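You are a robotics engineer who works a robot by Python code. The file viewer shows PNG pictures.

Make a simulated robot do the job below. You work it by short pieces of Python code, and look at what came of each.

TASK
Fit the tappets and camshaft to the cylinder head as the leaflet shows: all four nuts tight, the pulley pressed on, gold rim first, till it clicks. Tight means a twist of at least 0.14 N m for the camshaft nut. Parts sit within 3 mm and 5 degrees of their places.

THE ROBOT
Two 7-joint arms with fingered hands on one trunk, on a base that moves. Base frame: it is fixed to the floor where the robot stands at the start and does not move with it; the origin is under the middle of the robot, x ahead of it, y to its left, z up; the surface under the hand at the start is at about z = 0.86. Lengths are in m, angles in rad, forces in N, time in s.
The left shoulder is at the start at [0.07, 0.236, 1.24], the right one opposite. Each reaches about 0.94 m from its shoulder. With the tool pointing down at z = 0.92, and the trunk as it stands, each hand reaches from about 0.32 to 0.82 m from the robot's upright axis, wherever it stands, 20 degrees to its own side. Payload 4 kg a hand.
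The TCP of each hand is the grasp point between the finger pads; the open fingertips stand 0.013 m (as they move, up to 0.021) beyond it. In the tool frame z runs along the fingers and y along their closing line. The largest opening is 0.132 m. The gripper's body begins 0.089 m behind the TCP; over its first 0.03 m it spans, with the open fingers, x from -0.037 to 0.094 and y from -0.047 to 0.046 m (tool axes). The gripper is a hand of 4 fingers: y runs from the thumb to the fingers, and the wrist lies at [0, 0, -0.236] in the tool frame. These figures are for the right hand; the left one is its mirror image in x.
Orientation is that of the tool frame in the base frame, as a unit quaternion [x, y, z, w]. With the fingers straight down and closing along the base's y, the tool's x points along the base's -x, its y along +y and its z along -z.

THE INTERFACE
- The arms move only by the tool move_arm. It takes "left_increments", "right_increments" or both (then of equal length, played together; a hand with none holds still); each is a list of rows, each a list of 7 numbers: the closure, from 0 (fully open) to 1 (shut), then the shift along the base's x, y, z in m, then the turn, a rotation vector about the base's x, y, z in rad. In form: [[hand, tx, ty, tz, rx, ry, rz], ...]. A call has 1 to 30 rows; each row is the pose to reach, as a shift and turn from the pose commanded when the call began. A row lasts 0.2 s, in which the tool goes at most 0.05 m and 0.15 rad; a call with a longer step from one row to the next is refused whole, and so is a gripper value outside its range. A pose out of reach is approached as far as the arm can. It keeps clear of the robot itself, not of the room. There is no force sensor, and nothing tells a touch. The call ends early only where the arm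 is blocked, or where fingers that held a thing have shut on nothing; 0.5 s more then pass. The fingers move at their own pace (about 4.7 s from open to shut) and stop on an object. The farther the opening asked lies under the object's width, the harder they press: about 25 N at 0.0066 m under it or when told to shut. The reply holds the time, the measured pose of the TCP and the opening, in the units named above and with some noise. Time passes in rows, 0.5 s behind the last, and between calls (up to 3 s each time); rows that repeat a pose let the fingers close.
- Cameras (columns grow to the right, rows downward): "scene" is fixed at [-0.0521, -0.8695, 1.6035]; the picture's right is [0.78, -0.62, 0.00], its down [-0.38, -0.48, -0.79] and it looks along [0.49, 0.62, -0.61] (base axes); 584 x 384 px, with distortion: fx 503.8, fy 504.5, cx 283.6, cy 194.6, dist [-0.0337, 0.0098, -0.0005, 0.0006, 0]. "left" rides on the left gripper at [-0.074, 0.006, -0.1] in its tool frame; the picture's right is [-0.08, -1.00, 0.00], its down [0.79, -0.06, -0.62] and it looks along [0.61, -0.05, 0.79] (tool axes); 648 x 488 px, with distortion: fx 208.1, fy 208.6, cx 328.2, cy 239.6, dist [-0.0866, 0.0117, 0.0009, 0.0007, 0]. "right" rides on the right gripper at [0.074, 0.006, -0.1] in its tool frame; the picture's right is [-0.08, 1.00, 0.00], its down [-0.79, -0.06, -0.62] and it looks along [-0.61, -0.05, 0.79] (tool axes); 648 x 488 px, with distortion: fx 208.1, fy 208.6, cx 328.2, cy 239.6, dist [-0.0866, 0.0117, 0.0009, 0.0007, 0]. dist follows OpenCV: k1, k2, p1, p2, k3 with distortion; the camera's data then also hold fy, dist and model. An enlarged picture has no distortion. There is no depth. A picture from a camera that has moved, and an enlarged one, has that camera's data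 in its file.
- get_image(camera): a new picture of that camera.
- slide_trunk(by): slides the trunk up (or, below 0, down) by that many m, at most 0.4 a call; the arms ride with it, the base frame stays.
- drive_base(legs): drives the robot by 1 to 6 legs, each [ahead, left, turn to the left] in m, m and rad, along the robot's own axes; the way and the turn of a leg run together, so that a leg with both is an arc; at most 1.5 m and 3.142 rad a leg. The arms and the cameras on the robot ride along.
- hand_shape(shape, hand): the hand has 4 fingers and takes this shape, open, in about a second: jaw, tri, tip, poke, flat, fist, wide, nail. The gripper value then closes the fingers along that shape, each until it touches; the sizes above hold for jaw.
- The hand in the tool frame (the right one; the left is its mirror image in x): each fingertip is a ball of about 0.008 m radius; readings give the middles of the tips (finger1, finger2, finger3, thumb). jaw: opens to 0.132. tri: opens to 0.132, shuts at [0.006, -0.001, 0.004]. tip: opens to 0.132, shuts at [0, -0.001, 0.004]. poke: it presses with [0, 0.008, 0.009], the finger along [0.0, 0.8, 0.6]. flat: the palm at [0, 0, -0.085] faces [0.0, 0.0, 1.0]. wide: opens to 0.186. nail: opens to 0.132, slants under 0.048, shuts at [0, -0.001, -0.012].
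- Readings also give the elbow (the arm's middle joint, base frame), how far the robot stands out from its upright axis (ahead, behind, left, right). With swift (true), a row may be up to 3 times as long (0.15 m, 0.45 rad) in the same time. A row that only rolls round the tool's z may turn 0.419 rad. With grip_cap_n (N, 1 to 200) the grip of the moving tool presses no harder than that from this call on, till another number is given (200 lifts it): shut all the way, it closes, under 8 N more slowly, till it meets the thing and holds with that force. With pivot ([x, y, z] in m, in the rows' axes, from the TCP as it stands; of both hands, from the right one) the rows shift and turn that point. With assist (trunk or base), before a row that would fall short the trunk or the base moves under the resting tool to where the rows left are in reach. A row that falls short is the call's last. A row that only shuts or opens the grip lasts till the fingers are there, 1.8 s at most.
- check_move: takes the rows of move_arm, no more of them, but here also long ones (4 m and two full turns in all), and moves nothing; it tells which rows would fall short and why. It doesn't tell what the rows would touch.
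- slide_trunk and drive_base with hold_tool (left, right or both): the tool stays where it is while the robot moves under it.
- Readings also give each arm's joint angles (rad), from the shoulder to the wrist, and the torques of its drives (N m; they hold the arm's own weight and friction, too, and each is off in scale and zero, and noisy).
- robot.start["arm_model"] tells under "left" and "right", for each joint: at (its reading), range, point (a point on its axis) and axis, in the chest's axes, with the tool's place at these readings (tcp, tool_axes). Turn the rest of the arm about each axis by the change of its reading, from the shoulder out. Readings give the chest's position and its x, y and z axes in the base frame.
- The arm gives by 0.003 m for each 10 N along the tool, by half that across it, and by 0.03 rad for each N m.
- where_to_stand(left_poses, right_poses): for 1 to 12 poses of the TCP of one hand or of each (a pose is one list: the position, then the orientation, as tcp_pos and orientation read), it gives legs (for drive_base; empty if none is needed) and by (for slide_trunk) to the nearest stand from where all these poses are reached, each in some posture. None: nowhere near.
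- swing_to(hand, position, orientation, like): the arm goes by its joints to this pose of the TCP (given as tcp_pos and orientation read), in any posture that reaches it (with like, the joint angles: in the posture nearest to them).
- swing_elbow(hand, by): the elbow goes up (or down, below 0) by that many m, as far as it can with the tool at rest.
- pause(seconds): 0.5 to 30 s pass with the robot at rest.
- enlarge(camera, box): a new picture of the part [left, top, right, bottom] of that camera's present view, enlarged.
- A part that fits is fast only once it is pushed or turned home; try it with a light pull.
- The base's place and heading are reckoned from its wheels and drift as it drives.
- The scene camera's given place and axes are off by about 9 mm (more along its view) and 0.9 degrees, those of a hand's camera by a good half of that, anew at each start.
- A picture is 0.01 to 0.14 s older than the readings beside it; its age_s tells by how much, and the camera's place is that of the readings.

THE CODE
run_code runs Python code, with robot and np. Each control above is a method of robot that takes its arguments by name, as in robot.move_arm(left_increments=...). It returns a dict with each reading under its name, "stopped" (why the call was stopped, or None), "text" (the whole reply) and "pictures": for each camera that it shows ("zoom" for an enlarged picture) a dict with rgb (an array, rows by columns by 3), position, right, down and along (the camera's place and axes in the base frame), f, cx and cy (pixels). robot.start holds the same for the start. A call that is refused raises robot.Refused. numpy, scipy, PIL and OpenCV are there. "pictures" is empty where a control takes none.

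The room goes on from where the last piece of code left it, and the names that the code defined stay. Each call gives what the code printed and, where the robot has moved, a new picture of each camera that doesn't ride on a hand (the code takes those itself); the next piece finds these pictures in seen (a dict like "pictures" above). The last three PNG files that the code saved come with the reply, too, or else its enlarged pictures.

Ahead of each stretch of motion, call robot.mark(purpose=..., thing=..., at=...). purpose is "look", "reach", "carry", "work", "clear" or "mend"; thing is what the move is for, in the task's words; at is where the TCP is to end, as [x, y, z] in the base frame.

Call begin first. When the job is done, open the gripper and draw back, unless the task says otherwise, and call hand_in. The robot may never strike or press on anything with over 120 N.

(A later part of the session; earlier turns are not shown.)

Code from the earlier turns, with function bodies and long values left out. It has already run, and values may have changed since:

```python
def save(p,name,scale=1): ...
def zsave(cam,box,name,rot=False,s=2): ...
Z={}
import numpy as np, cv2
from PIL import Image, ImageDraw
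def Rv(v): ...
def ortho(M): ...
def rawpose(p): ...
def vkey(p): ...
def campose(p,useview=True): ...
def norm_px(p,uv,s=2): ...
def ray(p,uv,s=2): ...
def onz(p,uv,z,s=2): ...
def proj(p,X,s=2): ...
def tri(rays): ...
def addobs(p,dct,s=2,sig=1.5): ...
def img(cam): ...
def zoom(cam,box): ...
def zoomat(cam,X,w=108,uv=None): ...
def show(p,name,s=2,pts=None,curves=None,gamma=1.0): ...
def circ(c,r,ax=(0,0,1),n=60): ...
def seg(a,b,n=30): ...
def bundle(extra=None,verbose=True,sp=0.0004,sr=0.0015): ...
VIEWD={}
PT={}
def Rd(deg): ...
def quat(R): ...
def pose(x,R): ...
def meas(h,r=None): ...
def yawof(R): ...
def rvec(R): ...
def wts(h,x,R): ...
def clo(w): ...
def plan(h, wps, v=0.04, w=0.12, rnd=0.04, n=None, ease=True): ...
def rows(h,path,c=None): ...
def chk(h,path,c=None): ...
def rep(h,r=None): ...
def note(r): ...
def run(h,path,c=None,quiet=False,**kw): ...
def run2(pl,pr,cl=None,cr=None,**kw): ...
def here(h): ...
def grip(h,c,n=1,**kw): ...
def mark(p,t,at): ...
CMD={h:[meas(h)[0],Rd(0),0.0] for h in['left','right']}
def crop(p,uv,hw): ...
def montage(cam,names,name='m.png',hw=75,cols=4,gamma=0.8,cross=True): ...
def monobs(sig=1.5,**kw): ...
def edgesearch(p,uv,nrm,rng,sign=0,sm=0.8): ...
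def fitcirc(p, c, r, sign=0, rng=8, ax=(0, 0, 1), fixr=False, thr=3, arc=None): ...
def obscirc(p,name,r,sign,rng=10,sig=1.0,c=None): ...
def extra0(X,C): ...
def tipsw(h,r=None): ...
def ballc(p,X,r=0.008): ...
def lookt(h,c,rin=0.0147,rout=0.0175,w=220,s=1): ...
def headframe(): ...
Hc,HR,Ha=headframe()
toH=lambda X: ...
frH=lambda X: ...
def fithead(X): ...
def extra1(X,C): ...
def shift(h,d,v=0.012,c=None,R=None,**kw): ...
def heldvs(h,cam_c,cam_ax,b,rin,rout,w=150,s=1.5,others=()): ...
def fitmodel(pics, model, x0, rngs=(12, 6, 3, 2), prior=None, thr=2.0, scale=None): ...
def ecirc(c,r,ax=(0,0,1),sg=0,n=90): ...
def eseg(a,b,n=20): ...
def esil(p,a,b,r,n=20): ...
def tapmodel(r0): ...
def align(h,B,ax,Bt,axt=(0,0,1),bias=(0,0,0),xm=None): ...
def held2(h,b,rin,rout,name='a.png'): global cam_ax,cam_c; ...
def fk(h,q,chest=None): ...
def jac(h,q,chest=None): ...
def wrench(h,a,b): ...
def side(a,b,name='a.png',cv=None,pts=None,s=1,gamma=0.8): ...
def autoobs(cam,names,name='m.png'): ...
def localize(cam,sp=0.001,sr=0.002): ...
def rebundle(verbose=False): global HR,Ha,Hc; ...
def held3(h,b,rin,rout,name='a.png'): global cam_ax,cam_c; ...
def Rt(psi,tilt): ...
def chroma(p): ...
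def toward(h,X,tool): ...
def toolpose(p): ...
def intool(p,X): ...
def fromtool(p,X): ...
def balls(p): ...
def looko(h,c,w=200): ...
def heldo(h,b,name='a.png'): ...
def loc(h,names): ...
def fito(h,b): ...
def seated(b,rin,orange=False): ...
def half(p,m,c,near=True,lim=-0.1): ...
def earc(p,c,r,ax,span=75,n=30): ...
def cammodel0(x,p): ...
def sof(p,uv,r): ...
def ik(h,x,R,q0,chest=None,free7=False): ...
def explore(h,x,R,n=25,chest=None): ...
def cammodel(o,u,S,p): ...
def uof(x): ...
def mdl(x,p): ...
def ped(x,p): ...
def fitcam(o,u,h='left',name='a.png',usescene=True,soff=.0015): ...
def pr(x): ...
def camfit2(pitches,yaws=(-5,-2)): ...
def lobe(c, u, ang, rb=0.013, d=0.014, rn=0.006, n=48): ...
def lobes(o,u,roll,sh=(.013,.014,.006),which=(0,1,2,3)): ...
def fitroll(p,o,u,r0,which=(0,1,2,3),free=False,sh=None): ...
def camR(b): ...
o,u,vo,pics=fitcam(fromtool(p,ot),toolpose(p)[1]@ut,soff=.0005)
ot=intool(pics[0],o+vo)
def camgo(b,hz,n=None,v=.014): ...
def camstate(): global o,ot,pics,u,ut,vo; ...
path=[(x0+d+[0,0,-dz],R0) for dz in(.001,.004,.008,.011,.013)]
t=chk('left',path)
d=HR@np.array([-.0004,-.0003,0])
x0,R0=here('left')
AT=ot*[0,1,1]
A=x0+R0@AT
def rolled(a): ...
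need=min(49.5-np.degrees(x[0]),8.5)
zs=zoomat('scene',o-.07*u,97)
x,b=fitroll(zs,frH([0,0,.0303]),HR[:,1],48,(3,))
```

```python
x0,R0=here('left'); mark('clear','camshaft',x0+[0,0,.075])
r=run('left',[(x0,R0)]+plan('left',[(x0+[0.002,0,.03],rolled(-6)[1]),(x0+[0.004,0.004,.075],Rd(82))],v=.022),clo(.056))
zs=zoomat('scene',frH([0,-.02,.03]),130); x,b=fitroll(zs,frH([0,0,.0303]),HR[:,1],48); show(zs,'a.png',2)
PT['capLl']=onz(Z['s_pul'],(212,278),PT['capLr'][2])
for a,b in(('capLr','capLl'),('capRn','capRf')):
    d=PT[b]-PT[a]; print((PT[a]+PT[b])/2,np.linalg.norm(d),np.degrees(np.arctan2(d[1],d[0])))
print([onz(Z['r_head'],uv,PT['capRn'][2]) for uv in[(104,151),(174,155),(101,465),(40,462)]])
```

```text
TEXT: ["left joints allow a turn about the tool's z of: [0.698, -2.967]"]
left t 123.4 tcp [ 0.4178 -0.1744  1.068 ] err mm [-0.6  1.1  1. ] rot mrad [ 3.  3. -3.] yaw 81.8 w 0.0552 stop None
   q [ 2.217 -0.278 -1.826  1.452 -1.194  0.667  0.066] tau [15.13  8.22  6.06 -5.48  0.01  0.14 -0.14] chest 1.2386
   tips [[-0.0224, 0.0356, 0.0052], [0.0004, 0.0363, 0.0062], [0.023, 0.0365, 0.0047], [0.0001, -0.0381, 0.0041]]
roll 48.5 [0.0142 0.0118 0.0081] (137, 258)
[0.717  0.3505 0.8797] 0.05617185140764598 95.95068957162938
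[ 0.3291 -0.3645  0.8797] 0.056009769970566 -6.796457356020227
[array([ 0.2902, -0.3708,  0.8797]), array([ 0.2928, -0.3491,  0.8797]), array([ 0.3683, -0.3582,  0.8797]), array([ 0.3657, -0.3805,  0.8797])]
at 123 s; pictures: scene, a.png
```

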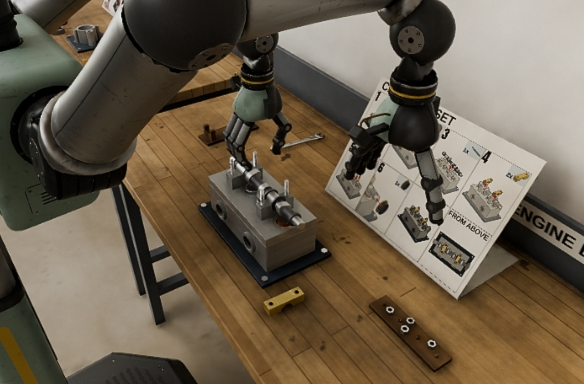

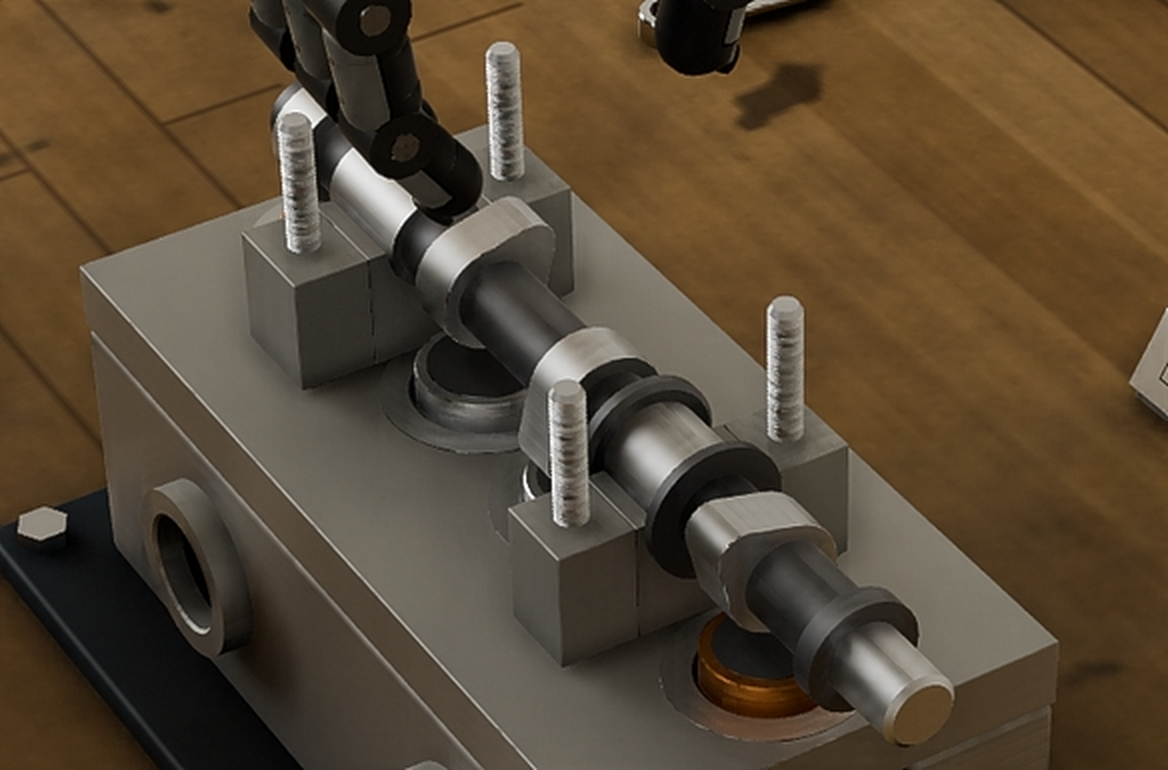

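```python
cL=(PT['capLr']+PT['capLl'])/2; cR=(PT['capRn']+PT['capRf'])/2
for tl in(8,12,16):
    Ra=Rt(5.95,tl); Rb=Rt(-97,tl)
    print(tl,chk('left',[(np.array([.5,0,1.07]),Rd(50)),(cL+[-.02,-.02,.1],Ra),(cL,Ra),(cL+[-.02,-.02,.1],Ra),(np.array([.52,.1,1.08]),Rt(-50,tl)),(frH([0,.062,.11]),Rb),(frH([0,.062,.05]),Rb)])[:150])
Ra=Rd(83.2); Rb=Rd(85.2)
print(chk('right',[(cR+[0.02,-.03,.15],Rd(70)),(cR,Ra),(cR+[.02,-.01,.1],Ra),(cR+[.05,-.0,.19],Ra)])[:250])
```

```text
8 every row is in reach
12 every row is in reach
16 every row is in reach
every row is in reach
at 123 s; pictures: scene
```

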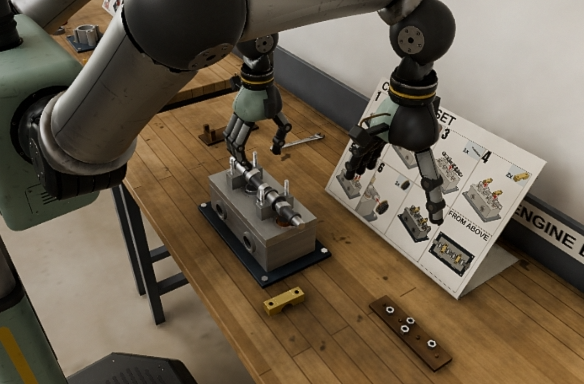

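```python
RaL=Rt(5.95,12); RaR=Rd(83.2)
gL=cL+[0,0,-.007]-RaL@np.array([0,-.0005,.0045]); gR=cR+[0,0,-.007]-RaR@np.array([0,-.0005,.0045])
mark('reach','bearing caps',gR)
r=robot.hand_shape(shape='tip',hand='left'); note(r); CMD['left'][2]=0
r=robot.hand_shape(shape='tip',hand='right'); note(r); CMD['right'][2]=0
pl=plan('left',[(np.array([.5,0,1.07]),Rd(52)),(gL+[-.02,-.02,.11],Rt(8,12)),(gL+[0.0007,-.001,.035],RaL)],v=.044,w=.125)
pr=plan('right',[(gR+[0.01,-.02,.17],Rd(70)),(gR+[0,0,.075],RaR)],v=.035,w=.11,n=len(pl))
t=robot.check_move(left_increments=rows('left',pl),right_increments=rows('right',pr))['text']; assert 'every row' in t,t
r=run2(pl,pr,clo(.095),clo(.095))
p=img('right'); show(p,'a.png',1.5)
montage('right',['boNR','boFR','cNR','cFR','capRn','capRf','sNR','sFR','boNL','m1','n1','cNL'],hw=110)
```

```text
TEXT: ["left joints allow a turn about the tool's z of: [0.698, -5.76]", "right joints allow a turn about the tool's z of: [3.316, -2.443]"]
left t 129.6 tcp [0.7162 0.3507 0.9125] err mm [-0.5  0.8  0.4] rot mrad [-1.  5. -3.] yaw 5.8 w 0.0926 stop None
   q [ 1.799  0.557 -2.189  1.058 -1.045  0.281 -2.468] tau [23.54 -2.94  6.89 -3.23  0.17 -0.29  0.02] chest 1.2397
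   tips [[-0.0234, 0.1035, -0.0112], [-0.0003, 0.0554, 0.0045], [0.0229, 0.0988, -0.0075], [0.0, -0.0573, 0.0044]]
right t 129.6 tcp [ 0.3258 -0.3639  0.9531] err mm [-2.8  0.6  0.9] rot mrad [ 0.  3. -4.] yaw 82.9 w 0.0948 stop None
   q [-0.23   2.126  0.033  2.473 -1.009  0.161 -0.424] tau [ 7.11 11.51  5.63 -1.03 -0.04  0.11 -0.04] chest 1.2397
   tips [[0.0235, 0.1035, -0.0127], [0.0003, 0.0554, 0.0045], [-0.0225, 0.1028, -0.0128], [0.0, -0.0574, 0.0042]]
at 130 s; pictures: scene, a.png, m.png
```

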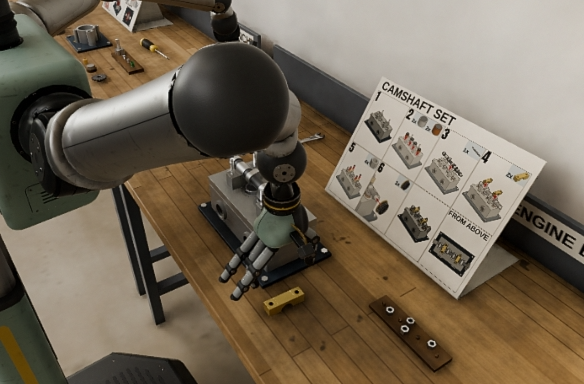

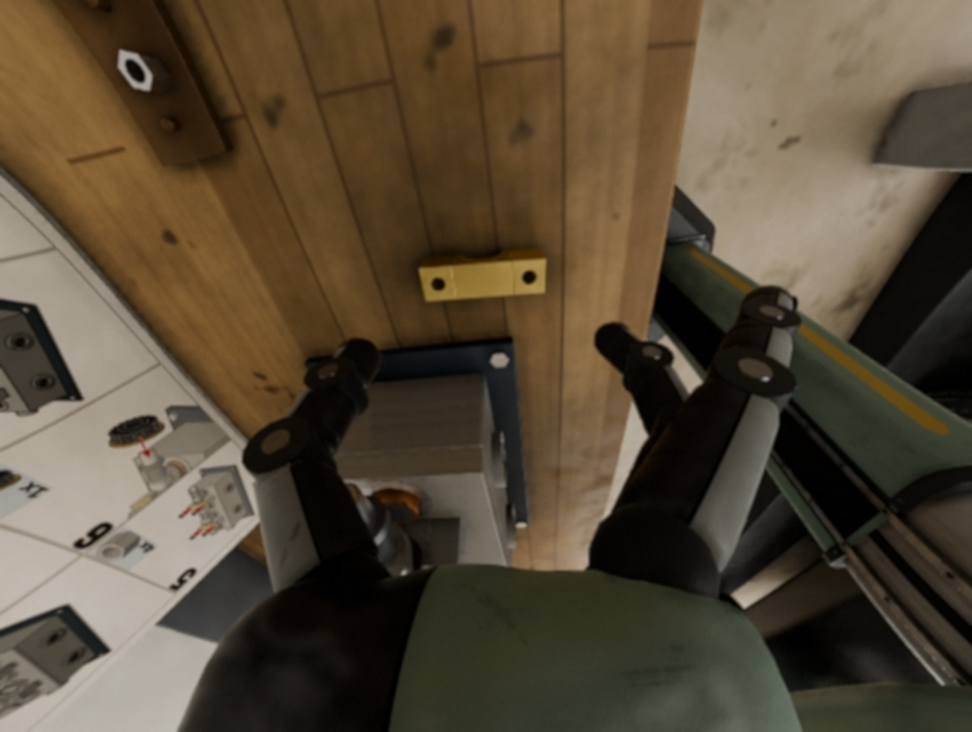

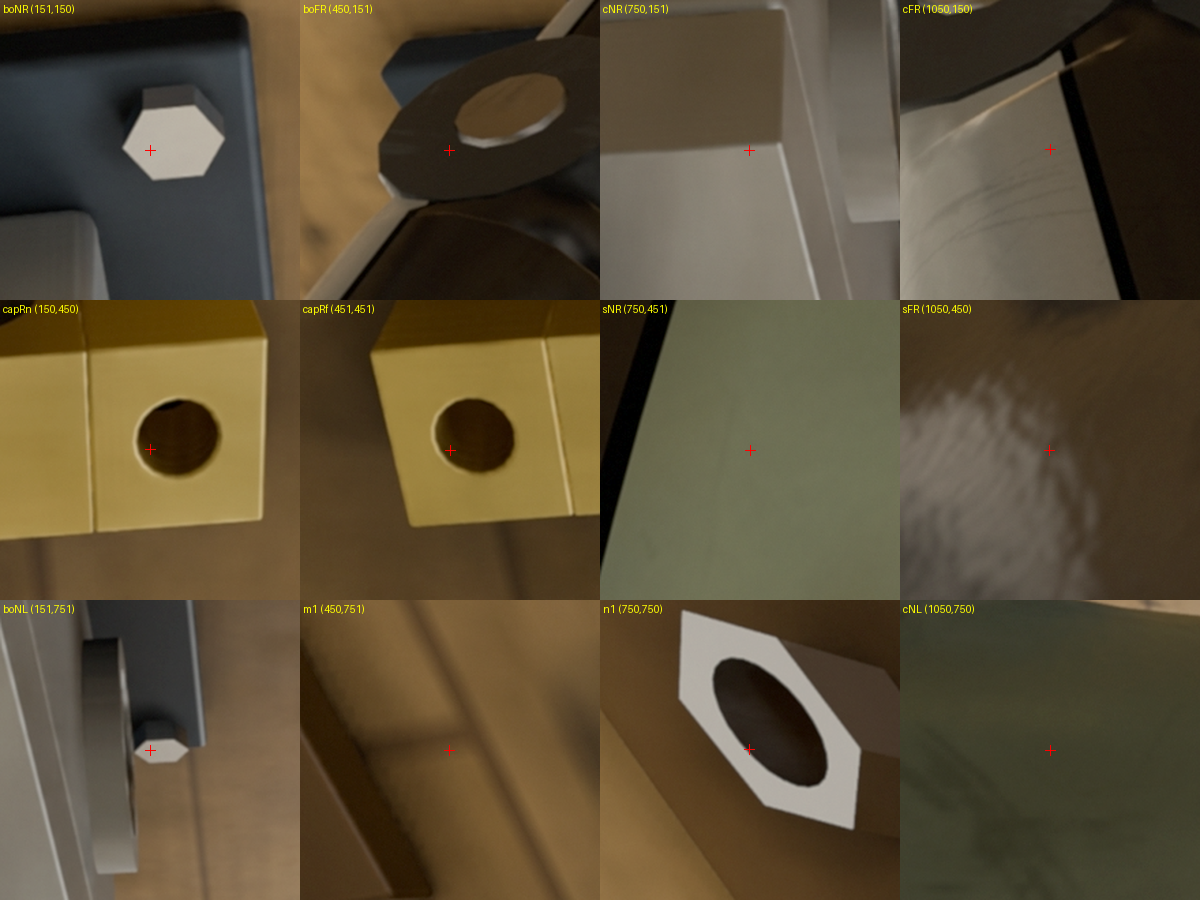

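```python
monobs(sig=1.5,boNR=(174,143),cNR=(779,144),capRn=(177,438),capRf=(474,436),boNL=(161,750),n1=(770,722)); monobs(sig=4,m1=(472,738))
V=rebundle(['n','cap'])
zl=zoom('scene',[325,75,475,215]); show(zl,'a.png',2)
pR=zoom('right',[190,130,460,330]); pL=zoom('left',[190,130,460,330])
a=show(pR,None,1,curves=balls(pR),gamma=.7); b=show(pL,None,1,curves=balls(pL),gamma=.7); M=Image.new('RGB',(1296,488)); M.paste(a,(0,0)); M.paste(b,(648,0)); M.save('b.png')
```

```text
rms 0.32 bad []
scene [ -3.5  -5.6  -6.3   3.8 -14.3  -6.3] +- [1.9 1.8 1.5 1.3 1.7 1.4]
left [ 1.9 -1.6  0.4  2.   3.5 -0.7] +- [0.2 0.6 1.1 0.6 1.  1.3]
right [ 4.3  0.5 -8.3  5.4 -2.4  2.7] +- [0.9 1.1 1.1 1.8 1.8 1.9]
capLr [0.7195 0.3229 0.8817] [1.2 1.6 1.4]
capRf [ 0.3565 -0.3682  0.8817] [0.4 0.4 1.4]
capRn [ 0.3009 -0.3613  0.8817] [0.4 0.4 1.4]
n1 [ 0.4666 -0.5057  0.8801] [0.6 0.5 1.3]
n2 [ 0.4774 -0.5456  0.88  ] [0.6 0.5 1.3]
n3 [ 0.4559 -0.5515  0.88  ] [0.6 0.5 1.3]
n4 [ 0.4687 -0.6016  0.88  ] [0.7 0.6 1.3]
head [ 0.4154 -0.1666  0.9619] -4.8237803065323135 ring z 0.0006665488141538445 stud 0.067182778856399 table 0.8619760487652476
at 130 s; pictures: a.png, b.png
```

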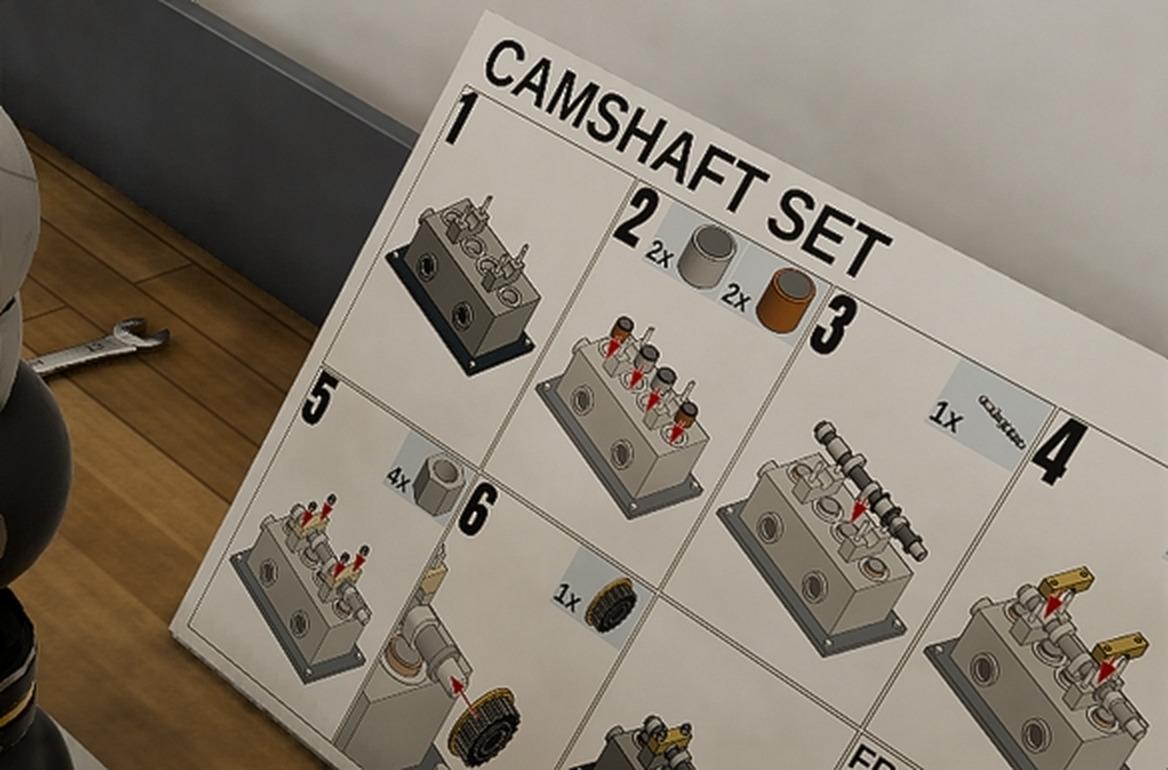

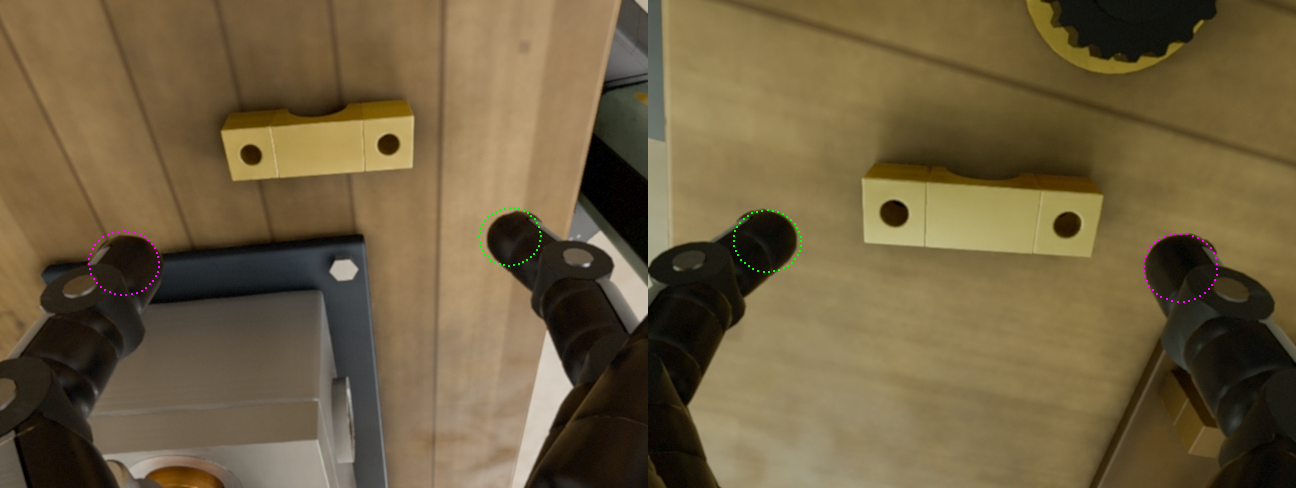

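```python
CP=dict(L=.038,W=.011,H=.0197,r=.0046,d=.028)
def capmodel(c,Rk,p,S=None):
    S=S or CP; L,W,H=S['L'],S['W'],S['H']; f=lambda v:c+Rk@np.array(v); t=(campose(p)[0]-c)@Rk; sy=np.sign(t[1])
    m=[ecirc(f([s*S['d'],0,0]),S['r'],Rk[:,2],1,36) for s in(1,-1)]
    m+=[eseg(f([-L+.002,s*W,0]),f([L-.002,s*W,0]),40) for s in(1,-1)]+[eseg(f([s*L,-W+.001,0]),f([s*L,W-.001,0]),16) for s in(1,-1)]
    m+=[eseg(f([s*.015,sy*W,-H]),f([s*(L-.002),sy*W,-H]),16) for s in(1,-1)]+[eseg(f([s*L,sy*W,-.002]),f([s*L,sy*W,-H+.002]),10) for s in(1,-1)]
    return m
def fitcap(h,c,Rk,flat=True,scene=False,name=None,rng=(16,8,4,2),free=False):
    z=zoomat(h,c-[0,0,.006],210); pics=[z]
    if scene: zs=zoomat('scene',c-[0,0,.01],97); zs['rs']=.4; pics.append(zs)
    ks=['L','W','H','r']; s0=np.array([CP[k] for k in ks])
    mdl=lambda x,p:capmodel(x[:3],Rv(x[3:6])@Rk,p,{**CP,**dict(zip(ks,x[6:]))})
    x,k=fitmodel(pics,mdl,np.r_[c,0,0,0,s0],rngs=rng,prior=lambda x:np.r_[x[3:5]/(.002 if flat else .03),(x[6:]-s0)/(.001 if free else 1e-6)])
    c=x[:3]; Rk=Rv(x[3:6])@Rk; print(h,'cap',c,'rot',np.degrees(rvec(Rk)).round(2),k,x[6:] if free else '')
    ims=[show(p,None,1,curves=[m[0] for m in mdl(x,p)]+(balls(p) if p['cam']==h else []),gamma=.8) for p in pics]
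    return c,Rk,z,ims
def row(ims,name='a.png'):
    M=Image.new('RGB',(sum(i.width for i in ims),max(i.height for i in ims))); a=0
    for i in ims: M.paste(i,(a,0)); a+=i.width
    M.save(name)
zc_=PT['capRn'][2]
cL=(onz(pL,(894-648,213),zc_,1)+onz(pL,(1066-648,225),zc_,1))/2; cR=(PT['capRn']+PT['capRf'])/2
cL,KL,zL,i1=fitcap('left',cL,Rv([0,0,np.radians(95.95)]),free=True); cR,KR,zR,i2=fitcap('right',cR,Rv([0,0,np.radians(-7)]),free=True); row(i1+i2)
PG=np.array([0,-.0004,.0045])
oL=cL-[0,0,.007]-fromtool(zL,PG); oR=cR-[0,0,.007]-fromtool(zR,PG); print(oL,oR,yawof(toolpose(zL)[1]),yawof(toolpose(zR)[1]))
```

```text
left cap [0.7167 0.349  0.8817] rot [-0.05  0.03 95.86] (274, 294) [0.0378 0.0109 0.02   0.0047]
right cap [ 0.3286 -0.365   0.8821] rot [ 0.13 -0.01 -7.13] (288, 291) [0.0379 0.011  0.0197 0.0046]
[ 0.0011 -0.0017 -0.033 ] [ 0.0002 -0.0015 -0.0751] 5.767277356460491 83.02275035392464
at 130 s; pictures: a.png
```

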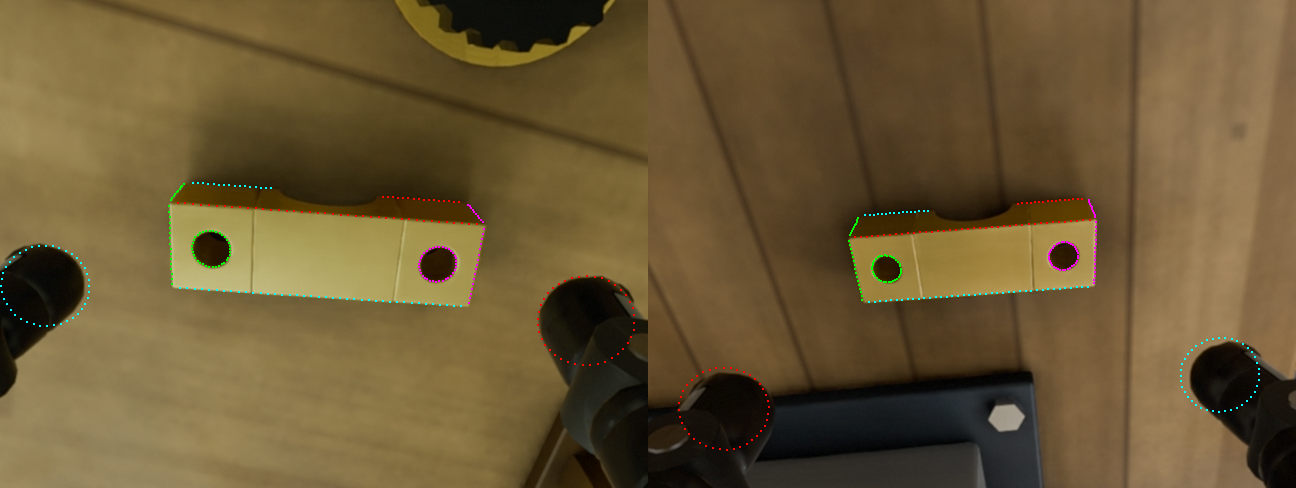

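```python
CP.update(L=.0379,W=.011,H=.0198,r=.00465)
xl,Rl=here('left'); xr,Rr=here('right'); oL[2]+=.001; oR[2]+=.001; oR[0]-=.001
prof=[(.3,.12),(.7,.4),(.95,.7),(1,.92),(1,1)]
r=run2([(xl+oL*[a,a,b],Rl) for a,b in prof],[(xr+oR*[a,a,b],Rr) for a,b in prof],clo(.087),clo(.087))
cL,KL,zL,i1=fitcap('left',cL,KL); cR,KR,zR,i2=fitcap('right',cR,KR); row(i1+i2)
oL=cL-[0,0,.0065]-fromtool(zL,PG); oR=cR-[0,0,.0065]-fromtool(zR,PG); print(oL,oR,yawof(toolpose(zL)[1]),yawof(toolpose(zR)[1]))
```

```text
TEXT: ["left joints allow a turn about the tool's z of: [0.698, -5.934]", "right joints allow a turn about the tool's z of: [3.491, -2.443]"]
left t 131.1 tcp [0.7167 0.3495 0.8808] err mm [-1.1  1.3  0.6] rot mrad [ 1.  5. -5.] yaw 5.7 w 0.0863 stop None
   q [ 1.738  0.546 -2.19   1.033 -0.998  0.262 -2.464] tau [22.62 -1.    7.39 -3.66  0.41 -0.26 -0.01] chest 1.2397
   tips [[-0.0228, 0.1004, -0.0106], [0.0, 0.0506, 0.005], [0.0237, 0.1001, -0.0099], [0.0, -0.053, 0.0035]]
right t 131.1 tcp [ 0.327  -0.3641  0.8793] err mm [-0.8  1.9  1.1] rot mrad [ 0.  3. -4.] yaw 82.9 w 0.0848 stop None
   q [-0.548  2.089  0.079  2.402 -0.897 -0.056 -0.468] tau [ 8.97  9.55  5.13  0.35 -0.16  0.09 -0.12] chest 1.2397
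   tips [[0.023, 0.1035, -0.0121], [0.0, 0.0515, 0.0056], [-0.023, 0.1027, -0.0118], [-0.0006, -0.0529, 0.0038]]
left cap [0.7158 0.3487 0.8818] rot [ 0.    0.15 95.81] (241, 284) 
right cap [ 0.3291 -0.3662  0.881 ] rot [ 0.22 -0.07 -7.21] (278, 296) 
[-0.0002 -0.0005 -0.0018] [-0.0002 -0.0006 -0.001 ] 5.713942645979947 82.97775084312296
at 131 s; pictures: scene, a.png
```

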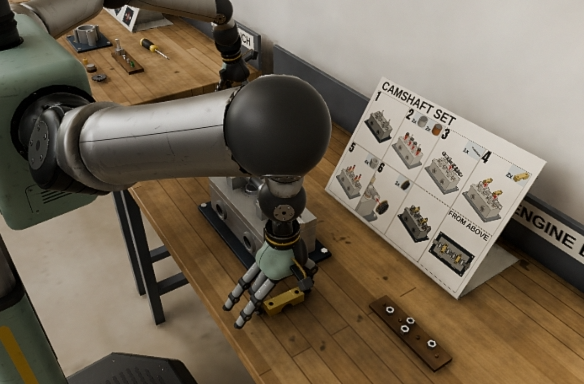

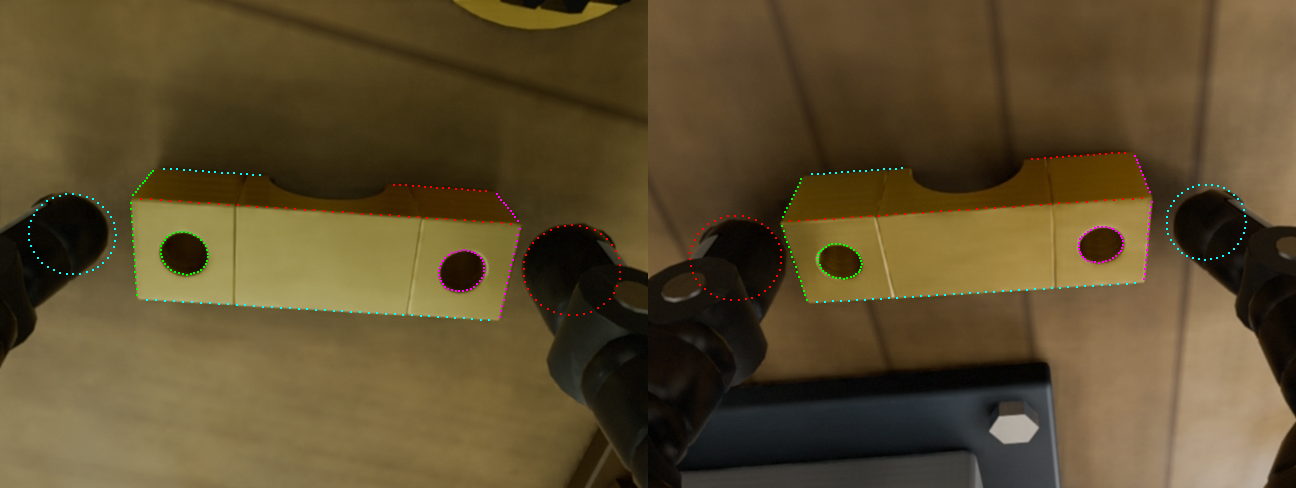

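```python
xl,Rl=here('left'); xr,Rr=here('right'); xl=xl+oL+[0,-.0005,.0003]; xr=xr+oR+[.0008,0,0]
r=run2([(xl,Rl)]*2,[(xr,Rr)]*2,[clo(.083),clo(.066)],[clo(.082),clo(.066)],grip_cap_n=15)
cL,KL,zL,i1=fitcap('left',cL,KL); cR,KR,zR,i2=fitcap('right',cR,KR); row(i1+i2,'b.png')
assert .069<r['left_grip_width']<.077 and .069<r['right_grip_width']<.077
HELD={'left':(intool(zL,cL),toolpose(zL)[1].T@KL),'right':(intool(zR,cR),toolpose(zR)[1].T@KR)}
def captarget(h,y,gap,flip=False):
    K=HR@(Rv([0,0,np.pi]) if flip else np.eye(3)); Rn=K@HELD[h][1].T; return frH([0,y,.0672+.0198+gap])-Rn@HELD[h][0],Rn
xt,Rn=captarget('right',-.062,.009); xt=xt-[-.001,.0012,.0008]; print(xt,yawof(Rn))
mark('carry','bearing cap',xt-[0,0,.046])
pr=plan('right',[(xr+[.012,-.008,.09],Rr),(np.array([.38,-.362,1.07]),Rn),(xt+[0,0,.016],Rn),(xt,Rn)],v=.03,rnd=.03)
pl=plan('left',[(xl+[-.015,-.012,.08],Rl),(np.array([.53,.13,1.07]),Rt(-55,12))],v=.03,w=.1,n=len(pr))
t=robot.check_move(left_increments=rows('left',pl),right_increments=rows('right',pr))['text']; assert 'every row' in t,t
r=run2(pl,pr)
p=img('right'); show(p,'a.png',1.5)
autoobs('right',['sFR','sNR','b4','sFL','sNL'],'m.png'); localize('right',.002,.004)
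```

```text
TEXT: ["left joints allow a turn about the tool's z of: [0.698, -5.934]", "right joints allow a turn about the tool's z of: [3.491, -2.443]"]
left t 132.9 tcp [0.7167 0.3494 0.8788] err mm [-0.9  2.2  0.2] rot mrad [-1.  5. -3.] yaw 5.8 w 0.0698 stop None
   q [ 1.737  0.546 -2.19   1.031 -0.997  0.262 -2.464] tau [23.11 -1.58  6.29 -3.98  0.25 -0.32 -0.11] chest 1.2397
   tips [[-0.0237, 0.0883, -0.0008], [-0.0001, 0.0412, 0.0054], [0.0231, 0.091, -0.0029], [0.0, -0.0461, 0.0047]]
right t 132.9 tcp [ 0.3272 -0.3643  0.8776] err mm [-1.1  2.3  0.4] rot mrad [ 0.  3. -4.] yaw 82.9 w 0.0692 stop None
   q [-0.55   2.087  0.079  2.402 -0.897 -0.059 -0.469] tau [ 8.87  9.92  5.12  0.29 -0.05  0.07 -0.1 ] chest 1.2397
   tips [[0.0241, 0.0902, -0.0021], [-0.0002, 0.042, 0.0051], [-0.0236, 0.0898, -0.0021], [0.0006, -0.0461, 0.0033]]
left cap [0.7176 0.348  0.8829] rot [-0.01  0.16 95.87] (242, 279) 
right cap [ 0.328  -0.366   0.8811] rot [ 0.66 -0.08 -7.19] (274, 289) 
[ 0.4116 -0.2292  1.0551] 85.39727049875084
TEXT: ["left joints allow a turn about the tool's z of: [0.175, -5.76]", "right joints allow a turn about the tool's z of: [3.142, -2.793]"]
left t 136.0 tcp [0.5296 0.1319 1.0707] err mm [-0.4  1.9  0.7] rot mrad [-3.  1. -0.] yaw -55.0 w 0.0772 stop None
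   q [ 2.185  0.642 -1.962  1.92  -1.18   0.387 -2.791] tau [16.86 -2.64  8.8  -4.19  0.46 -0.09 -0.07] chest 1.2396
   tips [[-0.0226, 0.0829, 0.0021], [-0.0007, 0.0423, 0.0051], [0.0231, 0.0764, 0.0036], [0.0, -0.0461, 0.0047]]
right t 136.0 tcp [ 0.4116 -0.2287  1.0545] err mm [ 0.   0.5 -0.6] rot mrad [-0.  3. -3.] yaw 85.2 w 0.0804 stop None
   q [-0.607  2.403  0.838  2.278 -1.147  0.499 -0.101] tau [11.78  4.35  6.01 -3.69  0.05  0.01 -0.11] chest 1.2396
   tips [[0.0231, 0.0768, 0.0037], [-0.0002, 0.042, 0.0051], [-0.0229, 0.0771, 0.004], [-0.0006, -0.0448, 0.0029]]
sFR [-1.3   0.23  0.  ] 6.0 33 | sNR [0.06 0.75 0.  ] 6.0 22 | b4 [ 0.25 -0.11  0.  ] 48.0 26 | sFL [1.35 0.69 0.  ] 6.0 36 | sNL [-0.39 -3.68  0.  ] 5.99 120 | 
view corr [ 0.6  0.9  1.4  1.5 -0.3 -0.5] res [-0.   0.1]
at 136 s; pictures: scene, b.png, a.png, m.png
```

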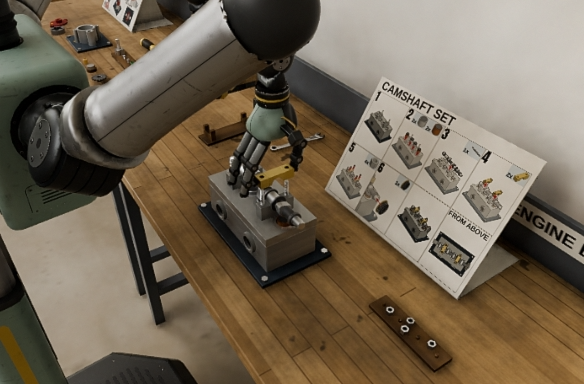

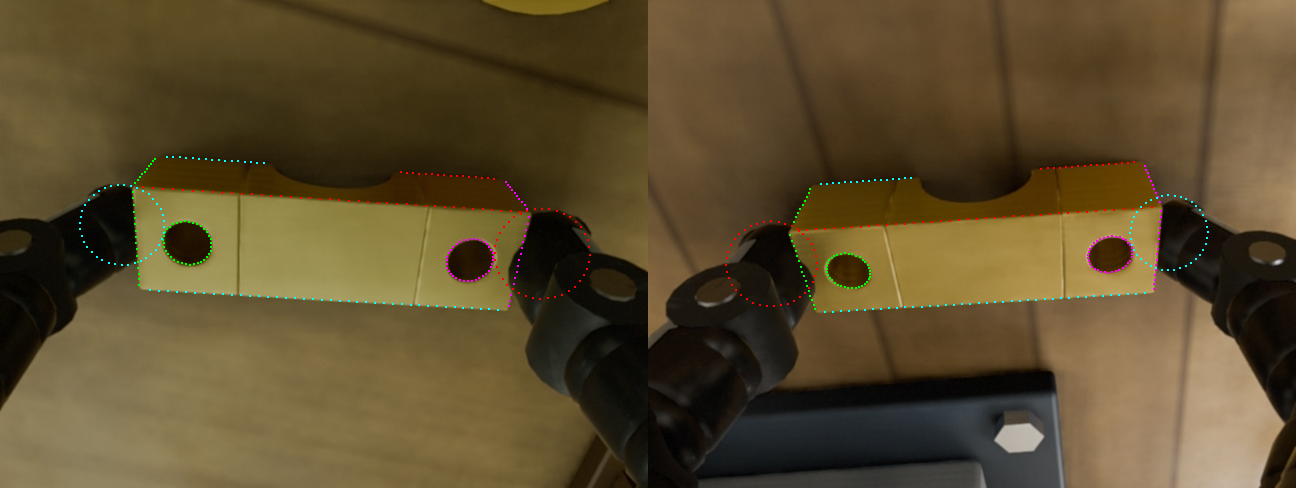

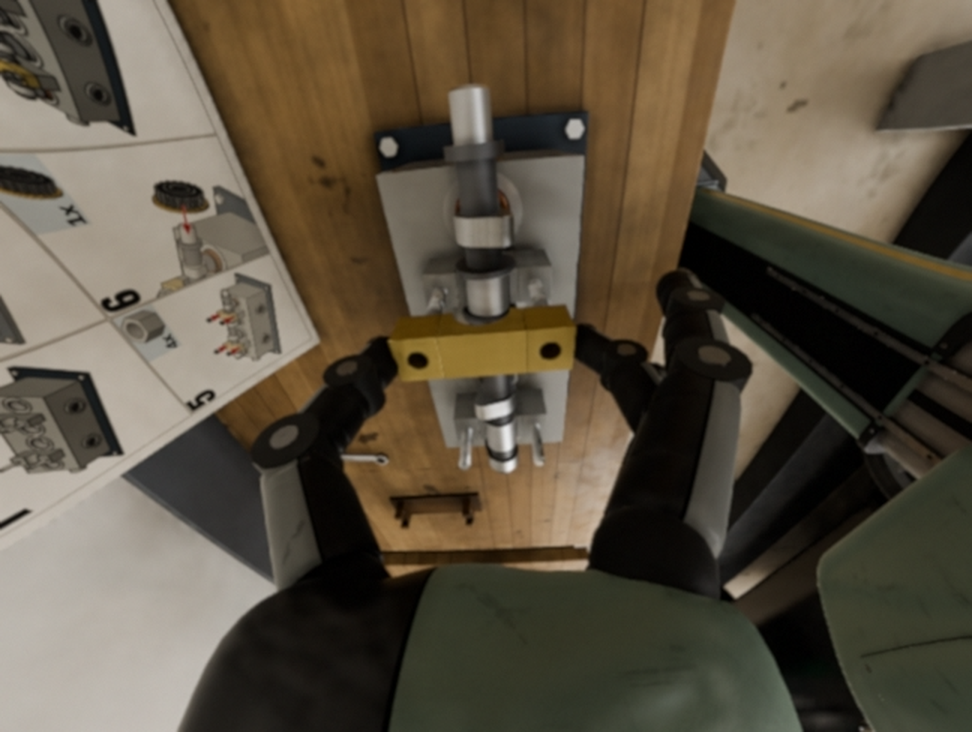

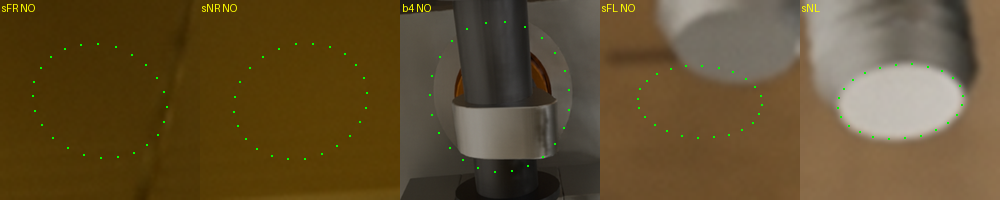

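```python
def headedges(p,caps=()):
    m=[]; L,W=.125,.06
    m+=[eseg(frH([s*W,-L+.002,0]),frH([s*W,L-.002,0]),70) for s in(1,-1)]+[eseg(frH([-W+.002,s*L,0]),frH([W-.002,s*L,0]),50) for s in(1,-1)]
    for n in('boFL','boFR','boNL','boNR'):
        V=[PT[n]+HR@np.array([np.cos(a),np.sin(a),0])*.0063 for a in np.arange(7)*np.pi/3]
        m+=[eseg(.8*V[i]+.2*V[i+1],.2*V[i]+.8*V[i+1],4) for i in range(6)]
    for n in('sFL','sFR','sNL','sNR'): m.append(ecirc(PT[n],.003,n=30))
    for y in(.062,-.062):
        if y not in caps:
            m+=[eseg(frH([s*.038,y-.01,.0302]),frH([s*.038,y+.01,.0302]),12) for s in(1,-1)]+[eseg(frH([s*.037,y+e*.0109,.0302]),frH([s*.02,y+e*.0109,.0302]),10) for s in(1,-1) for e in(1,-1)]
    return m
CAPS=[]
def loc2(h,name='m.png',rng=(14,8,4,2)):
    full=img(h); k=vkey(full); e0=VIEWD.pop(k,np.zeros(6)); t,R_=campose(full); pics=[]
    for X in([0,.115,-.02],[0,-.115,-.02],[0,.062,.04],[0,-.062,.04]):
        X=frH(X); c=(X-t)@R_
        if c[2]<.03: continue
        uv=proj(full,X,1)
        if -30<uv[0]<680 and -30<uv[1]<400: pics.append(zoomat(h,None,float(np.clip(208*(.16 if X[2]<Hc[2] else .115)/c[2],108,330)),uv))
    E=headedges(full,CAPS); C=np.concatenate([m[0] for m in E]); T=np.concatenate([m[1] for m in E])
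    def mdl(e,p): return [((C-t-e[:3])@Rv(e[3:])+t,T,0)]
    e,kk=fitmodel(pics,mdl,e0,rngs=rng,prior=lambda e:np.r_[e[:3]/.002,e[3:]/.003],thr=1.2)
    VIEWD[k]=e; print('view corr',(e*1000).round(1),kk)
    if name: row([show(p,None,.6,curves=[C]) for p in pics],name)
loc2('right')
def capstate(h,y,scene=True):
    p=img(h); c,K,z,ims=fitcap(h,fromtool(p,HELD[h][0]),toolpose(p)[1]@HELD[h][1],flat=False,scene=False)
    HELD[h]=(intool(z,c),toolpose(z)[1].T@K)
    def rep_(c,K):
        K_=HR.T@K; K_=K_ if K_[0,0]>0 else K_@Rv([0,0,np.pi]); b=toH(c-K[:,2]*.0198)-[0,y,.0672]
        print('  bottom off mm',(b*1000).round(2),'rot deg',np.degrees(rvec(K_)).round(2)); return b,rvec(K_)
    b,w=rep_(c,K)
    if scene:
        c2,K2,z,ims=fitcap(h,c,K,flat=False,scene=True,rng=(6,3,2)); rep_(c2,K2)
    row(ims); return b,w,c,K
b,w,c,K=capstate('right',-.062)
```

```text
view corr [ 1.   1.3  1.6 -0.5  0.2  1. ] (482, 592)
right cap [ 0.4114 -0.2279  1.0591] rot [ 0.24 -0.96 -5.1 ] (246, 286) 
  bottom off mm [ 1.44  0.66 10.2 ] rot deg [ 0.28 -0.95 -0.27]
right cap [ 0.4114 -0.2279  1.0591] rot [ 0.14 -0.62 -4.84] (434, 518) 
  bottom off mm [ 1.38  0.65 10.18] rot deg [ 0.16 -0.62 -0.01]
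at 136 s; pictures: m.png, a.png
```

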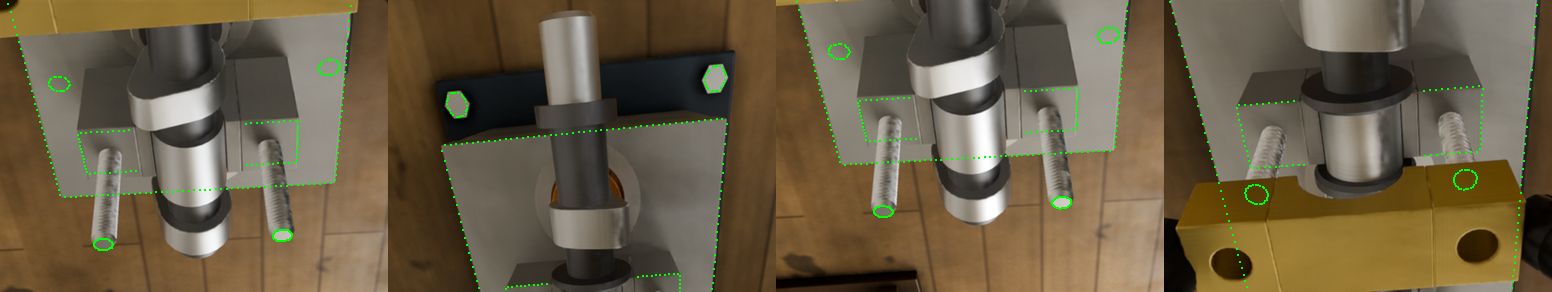

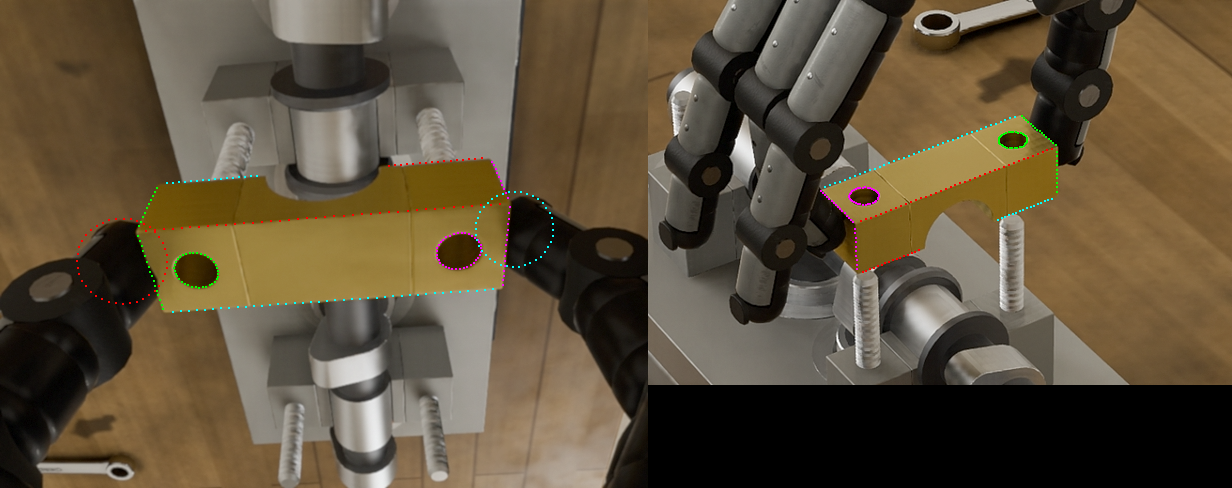

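```python
def capmove(h,b,w,c,K,dzs,rot=1.0,lat=1.0):
    x0,R0=here(h); dR=Rv(-rot*(HR@w)); B=c-K[:,2]*.0198; xt=toolpose(img(h))[0]
    x1=x0+(dR-np.eye(3))@(xt-B)-lat*HR@np.r_[b[:2],0]
    return run(h,[(x1+[0,0,-dz],dR@R0) for dz in dzs])
r=capmove('right',b,w*[.7,.8,.5],c,K,(.003,.007,.0085))
loc2('right',None); b,w,c,K=capstate('right',-.062)
```

```text
TEXT: ["right joints allow a turn about the tool's z of: [3.142, -2.793]"]
right t 136.7 tcp [ 0.4101 -0.2297  1.0472] err mm [-0.2 -0.   0.6] rot mrad [3. 4. 3.] yaw 85.7 w 0.0804 stop None
   q [-0.621  2.405  0.827  2.276 -1.138  0.494 -0.112] tau [11.59  5.1   6.22 -3.85  0.01  0.04 -0.01] chest 1.2396
   tips [[0.0231, 0.0768, 0.0037], [-0.0002, 0.042, 0.0051], [-0.0229, 0.0771, 0.004], [-0.0006, -0.0448, 0.0029]]
view corr [ 0.1  0.9  1.8 -1.7  2.1  0.5] (472, 596)
right cap [ 0.4097 -0.229   1.0525] rot [ 0.23 -0.03 -4.51] (255, 283) 
  bottom off mm [-0.46 -0.65  3.59] rot deg [ 0.23 -0.02  0.32]
right cap [ 0.4097 -0.229   1.0524] rot [ 0.03  0.09 -4.38] (444, 520) 
  bottom off mm [-0.48 -0.65  3.5 ] rot deg [0.03 0.09 0.44]
at 137 s; pictures: scene, a.png
```

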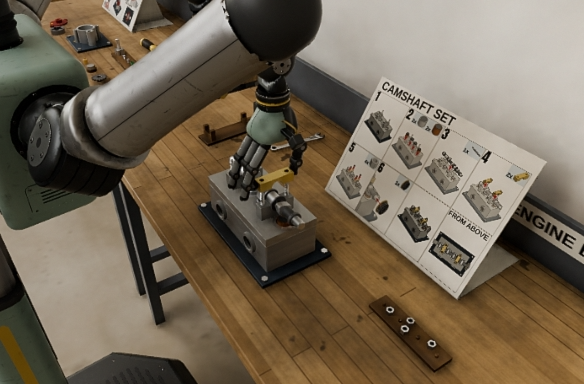

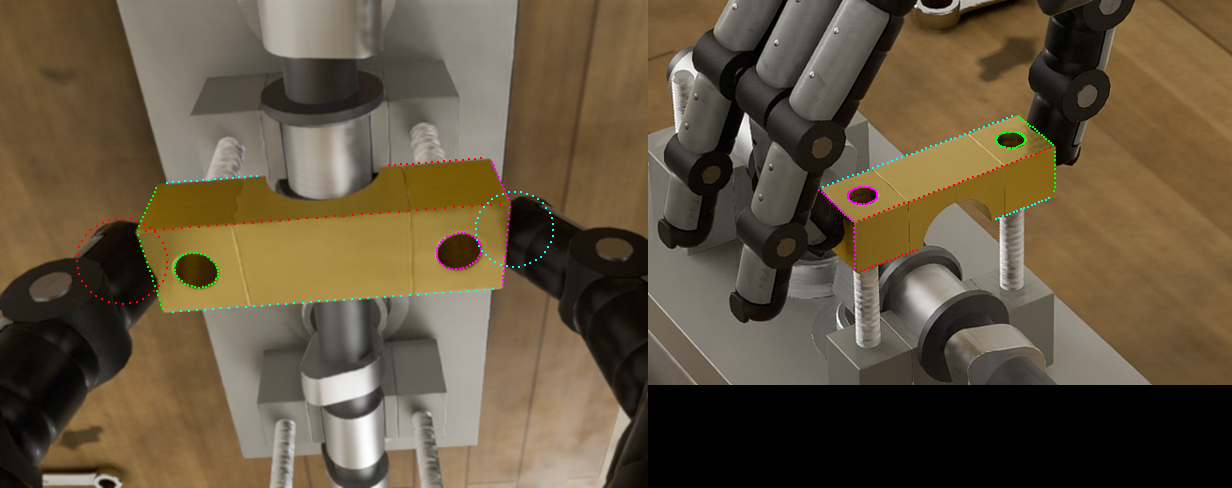

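```python
r=capmove('right',b,w*[0,0,.7],c,K,(.001,.003,.005,.008),lat=.8)
loc2('right',None); b,w,c,K=capstate('right',-.062)
```

```text
TEXT: ["right joints allow a turn about the tool's z of: [3.142, -2.793]"]
right t 137.7 tcp [ 0.4097 -0.2286  1.0391] err mm [-1.   0.6  0.5] rot mrad [ 1.  3. -2.] yaw 85.2 w 0.0804 stop None
   q [-0.641  2.409  0.82   2.281 -1.126  0.471 -0.096] tau [12.17  3.97  6.   -3.46  0.01  0.08 -0.04] chest 1.2396
   tips [[0.0231, 0.0768, 0.0037], [-0.0002, 0.042, 0.0051], [-0.0229, 0.0771, 0.004], [-0.0006, -0.0448, 0.0029]]
view corr [ 0.2  0.7  1.1 -1.2 -0.9  1.7] (491, 598)
right cap [ 0.4094 -0.228   1.0441] rot [ 0.24  0.02 -4.97] (249, 285) 
  bottom off mm [-0.84  0.36 -4.74] rot deg [ 0.24  0.03 -0.15]
right cap [ 0.4095 -0.228   1.0441] rot [ 0.09  0.22 -4.75] (461, 519) 
  bottom off mm [-0.85  0.34 -4.81] rot deg [0.08 0.22 0.07]
at 138 s; pictures: scene, a.png
```

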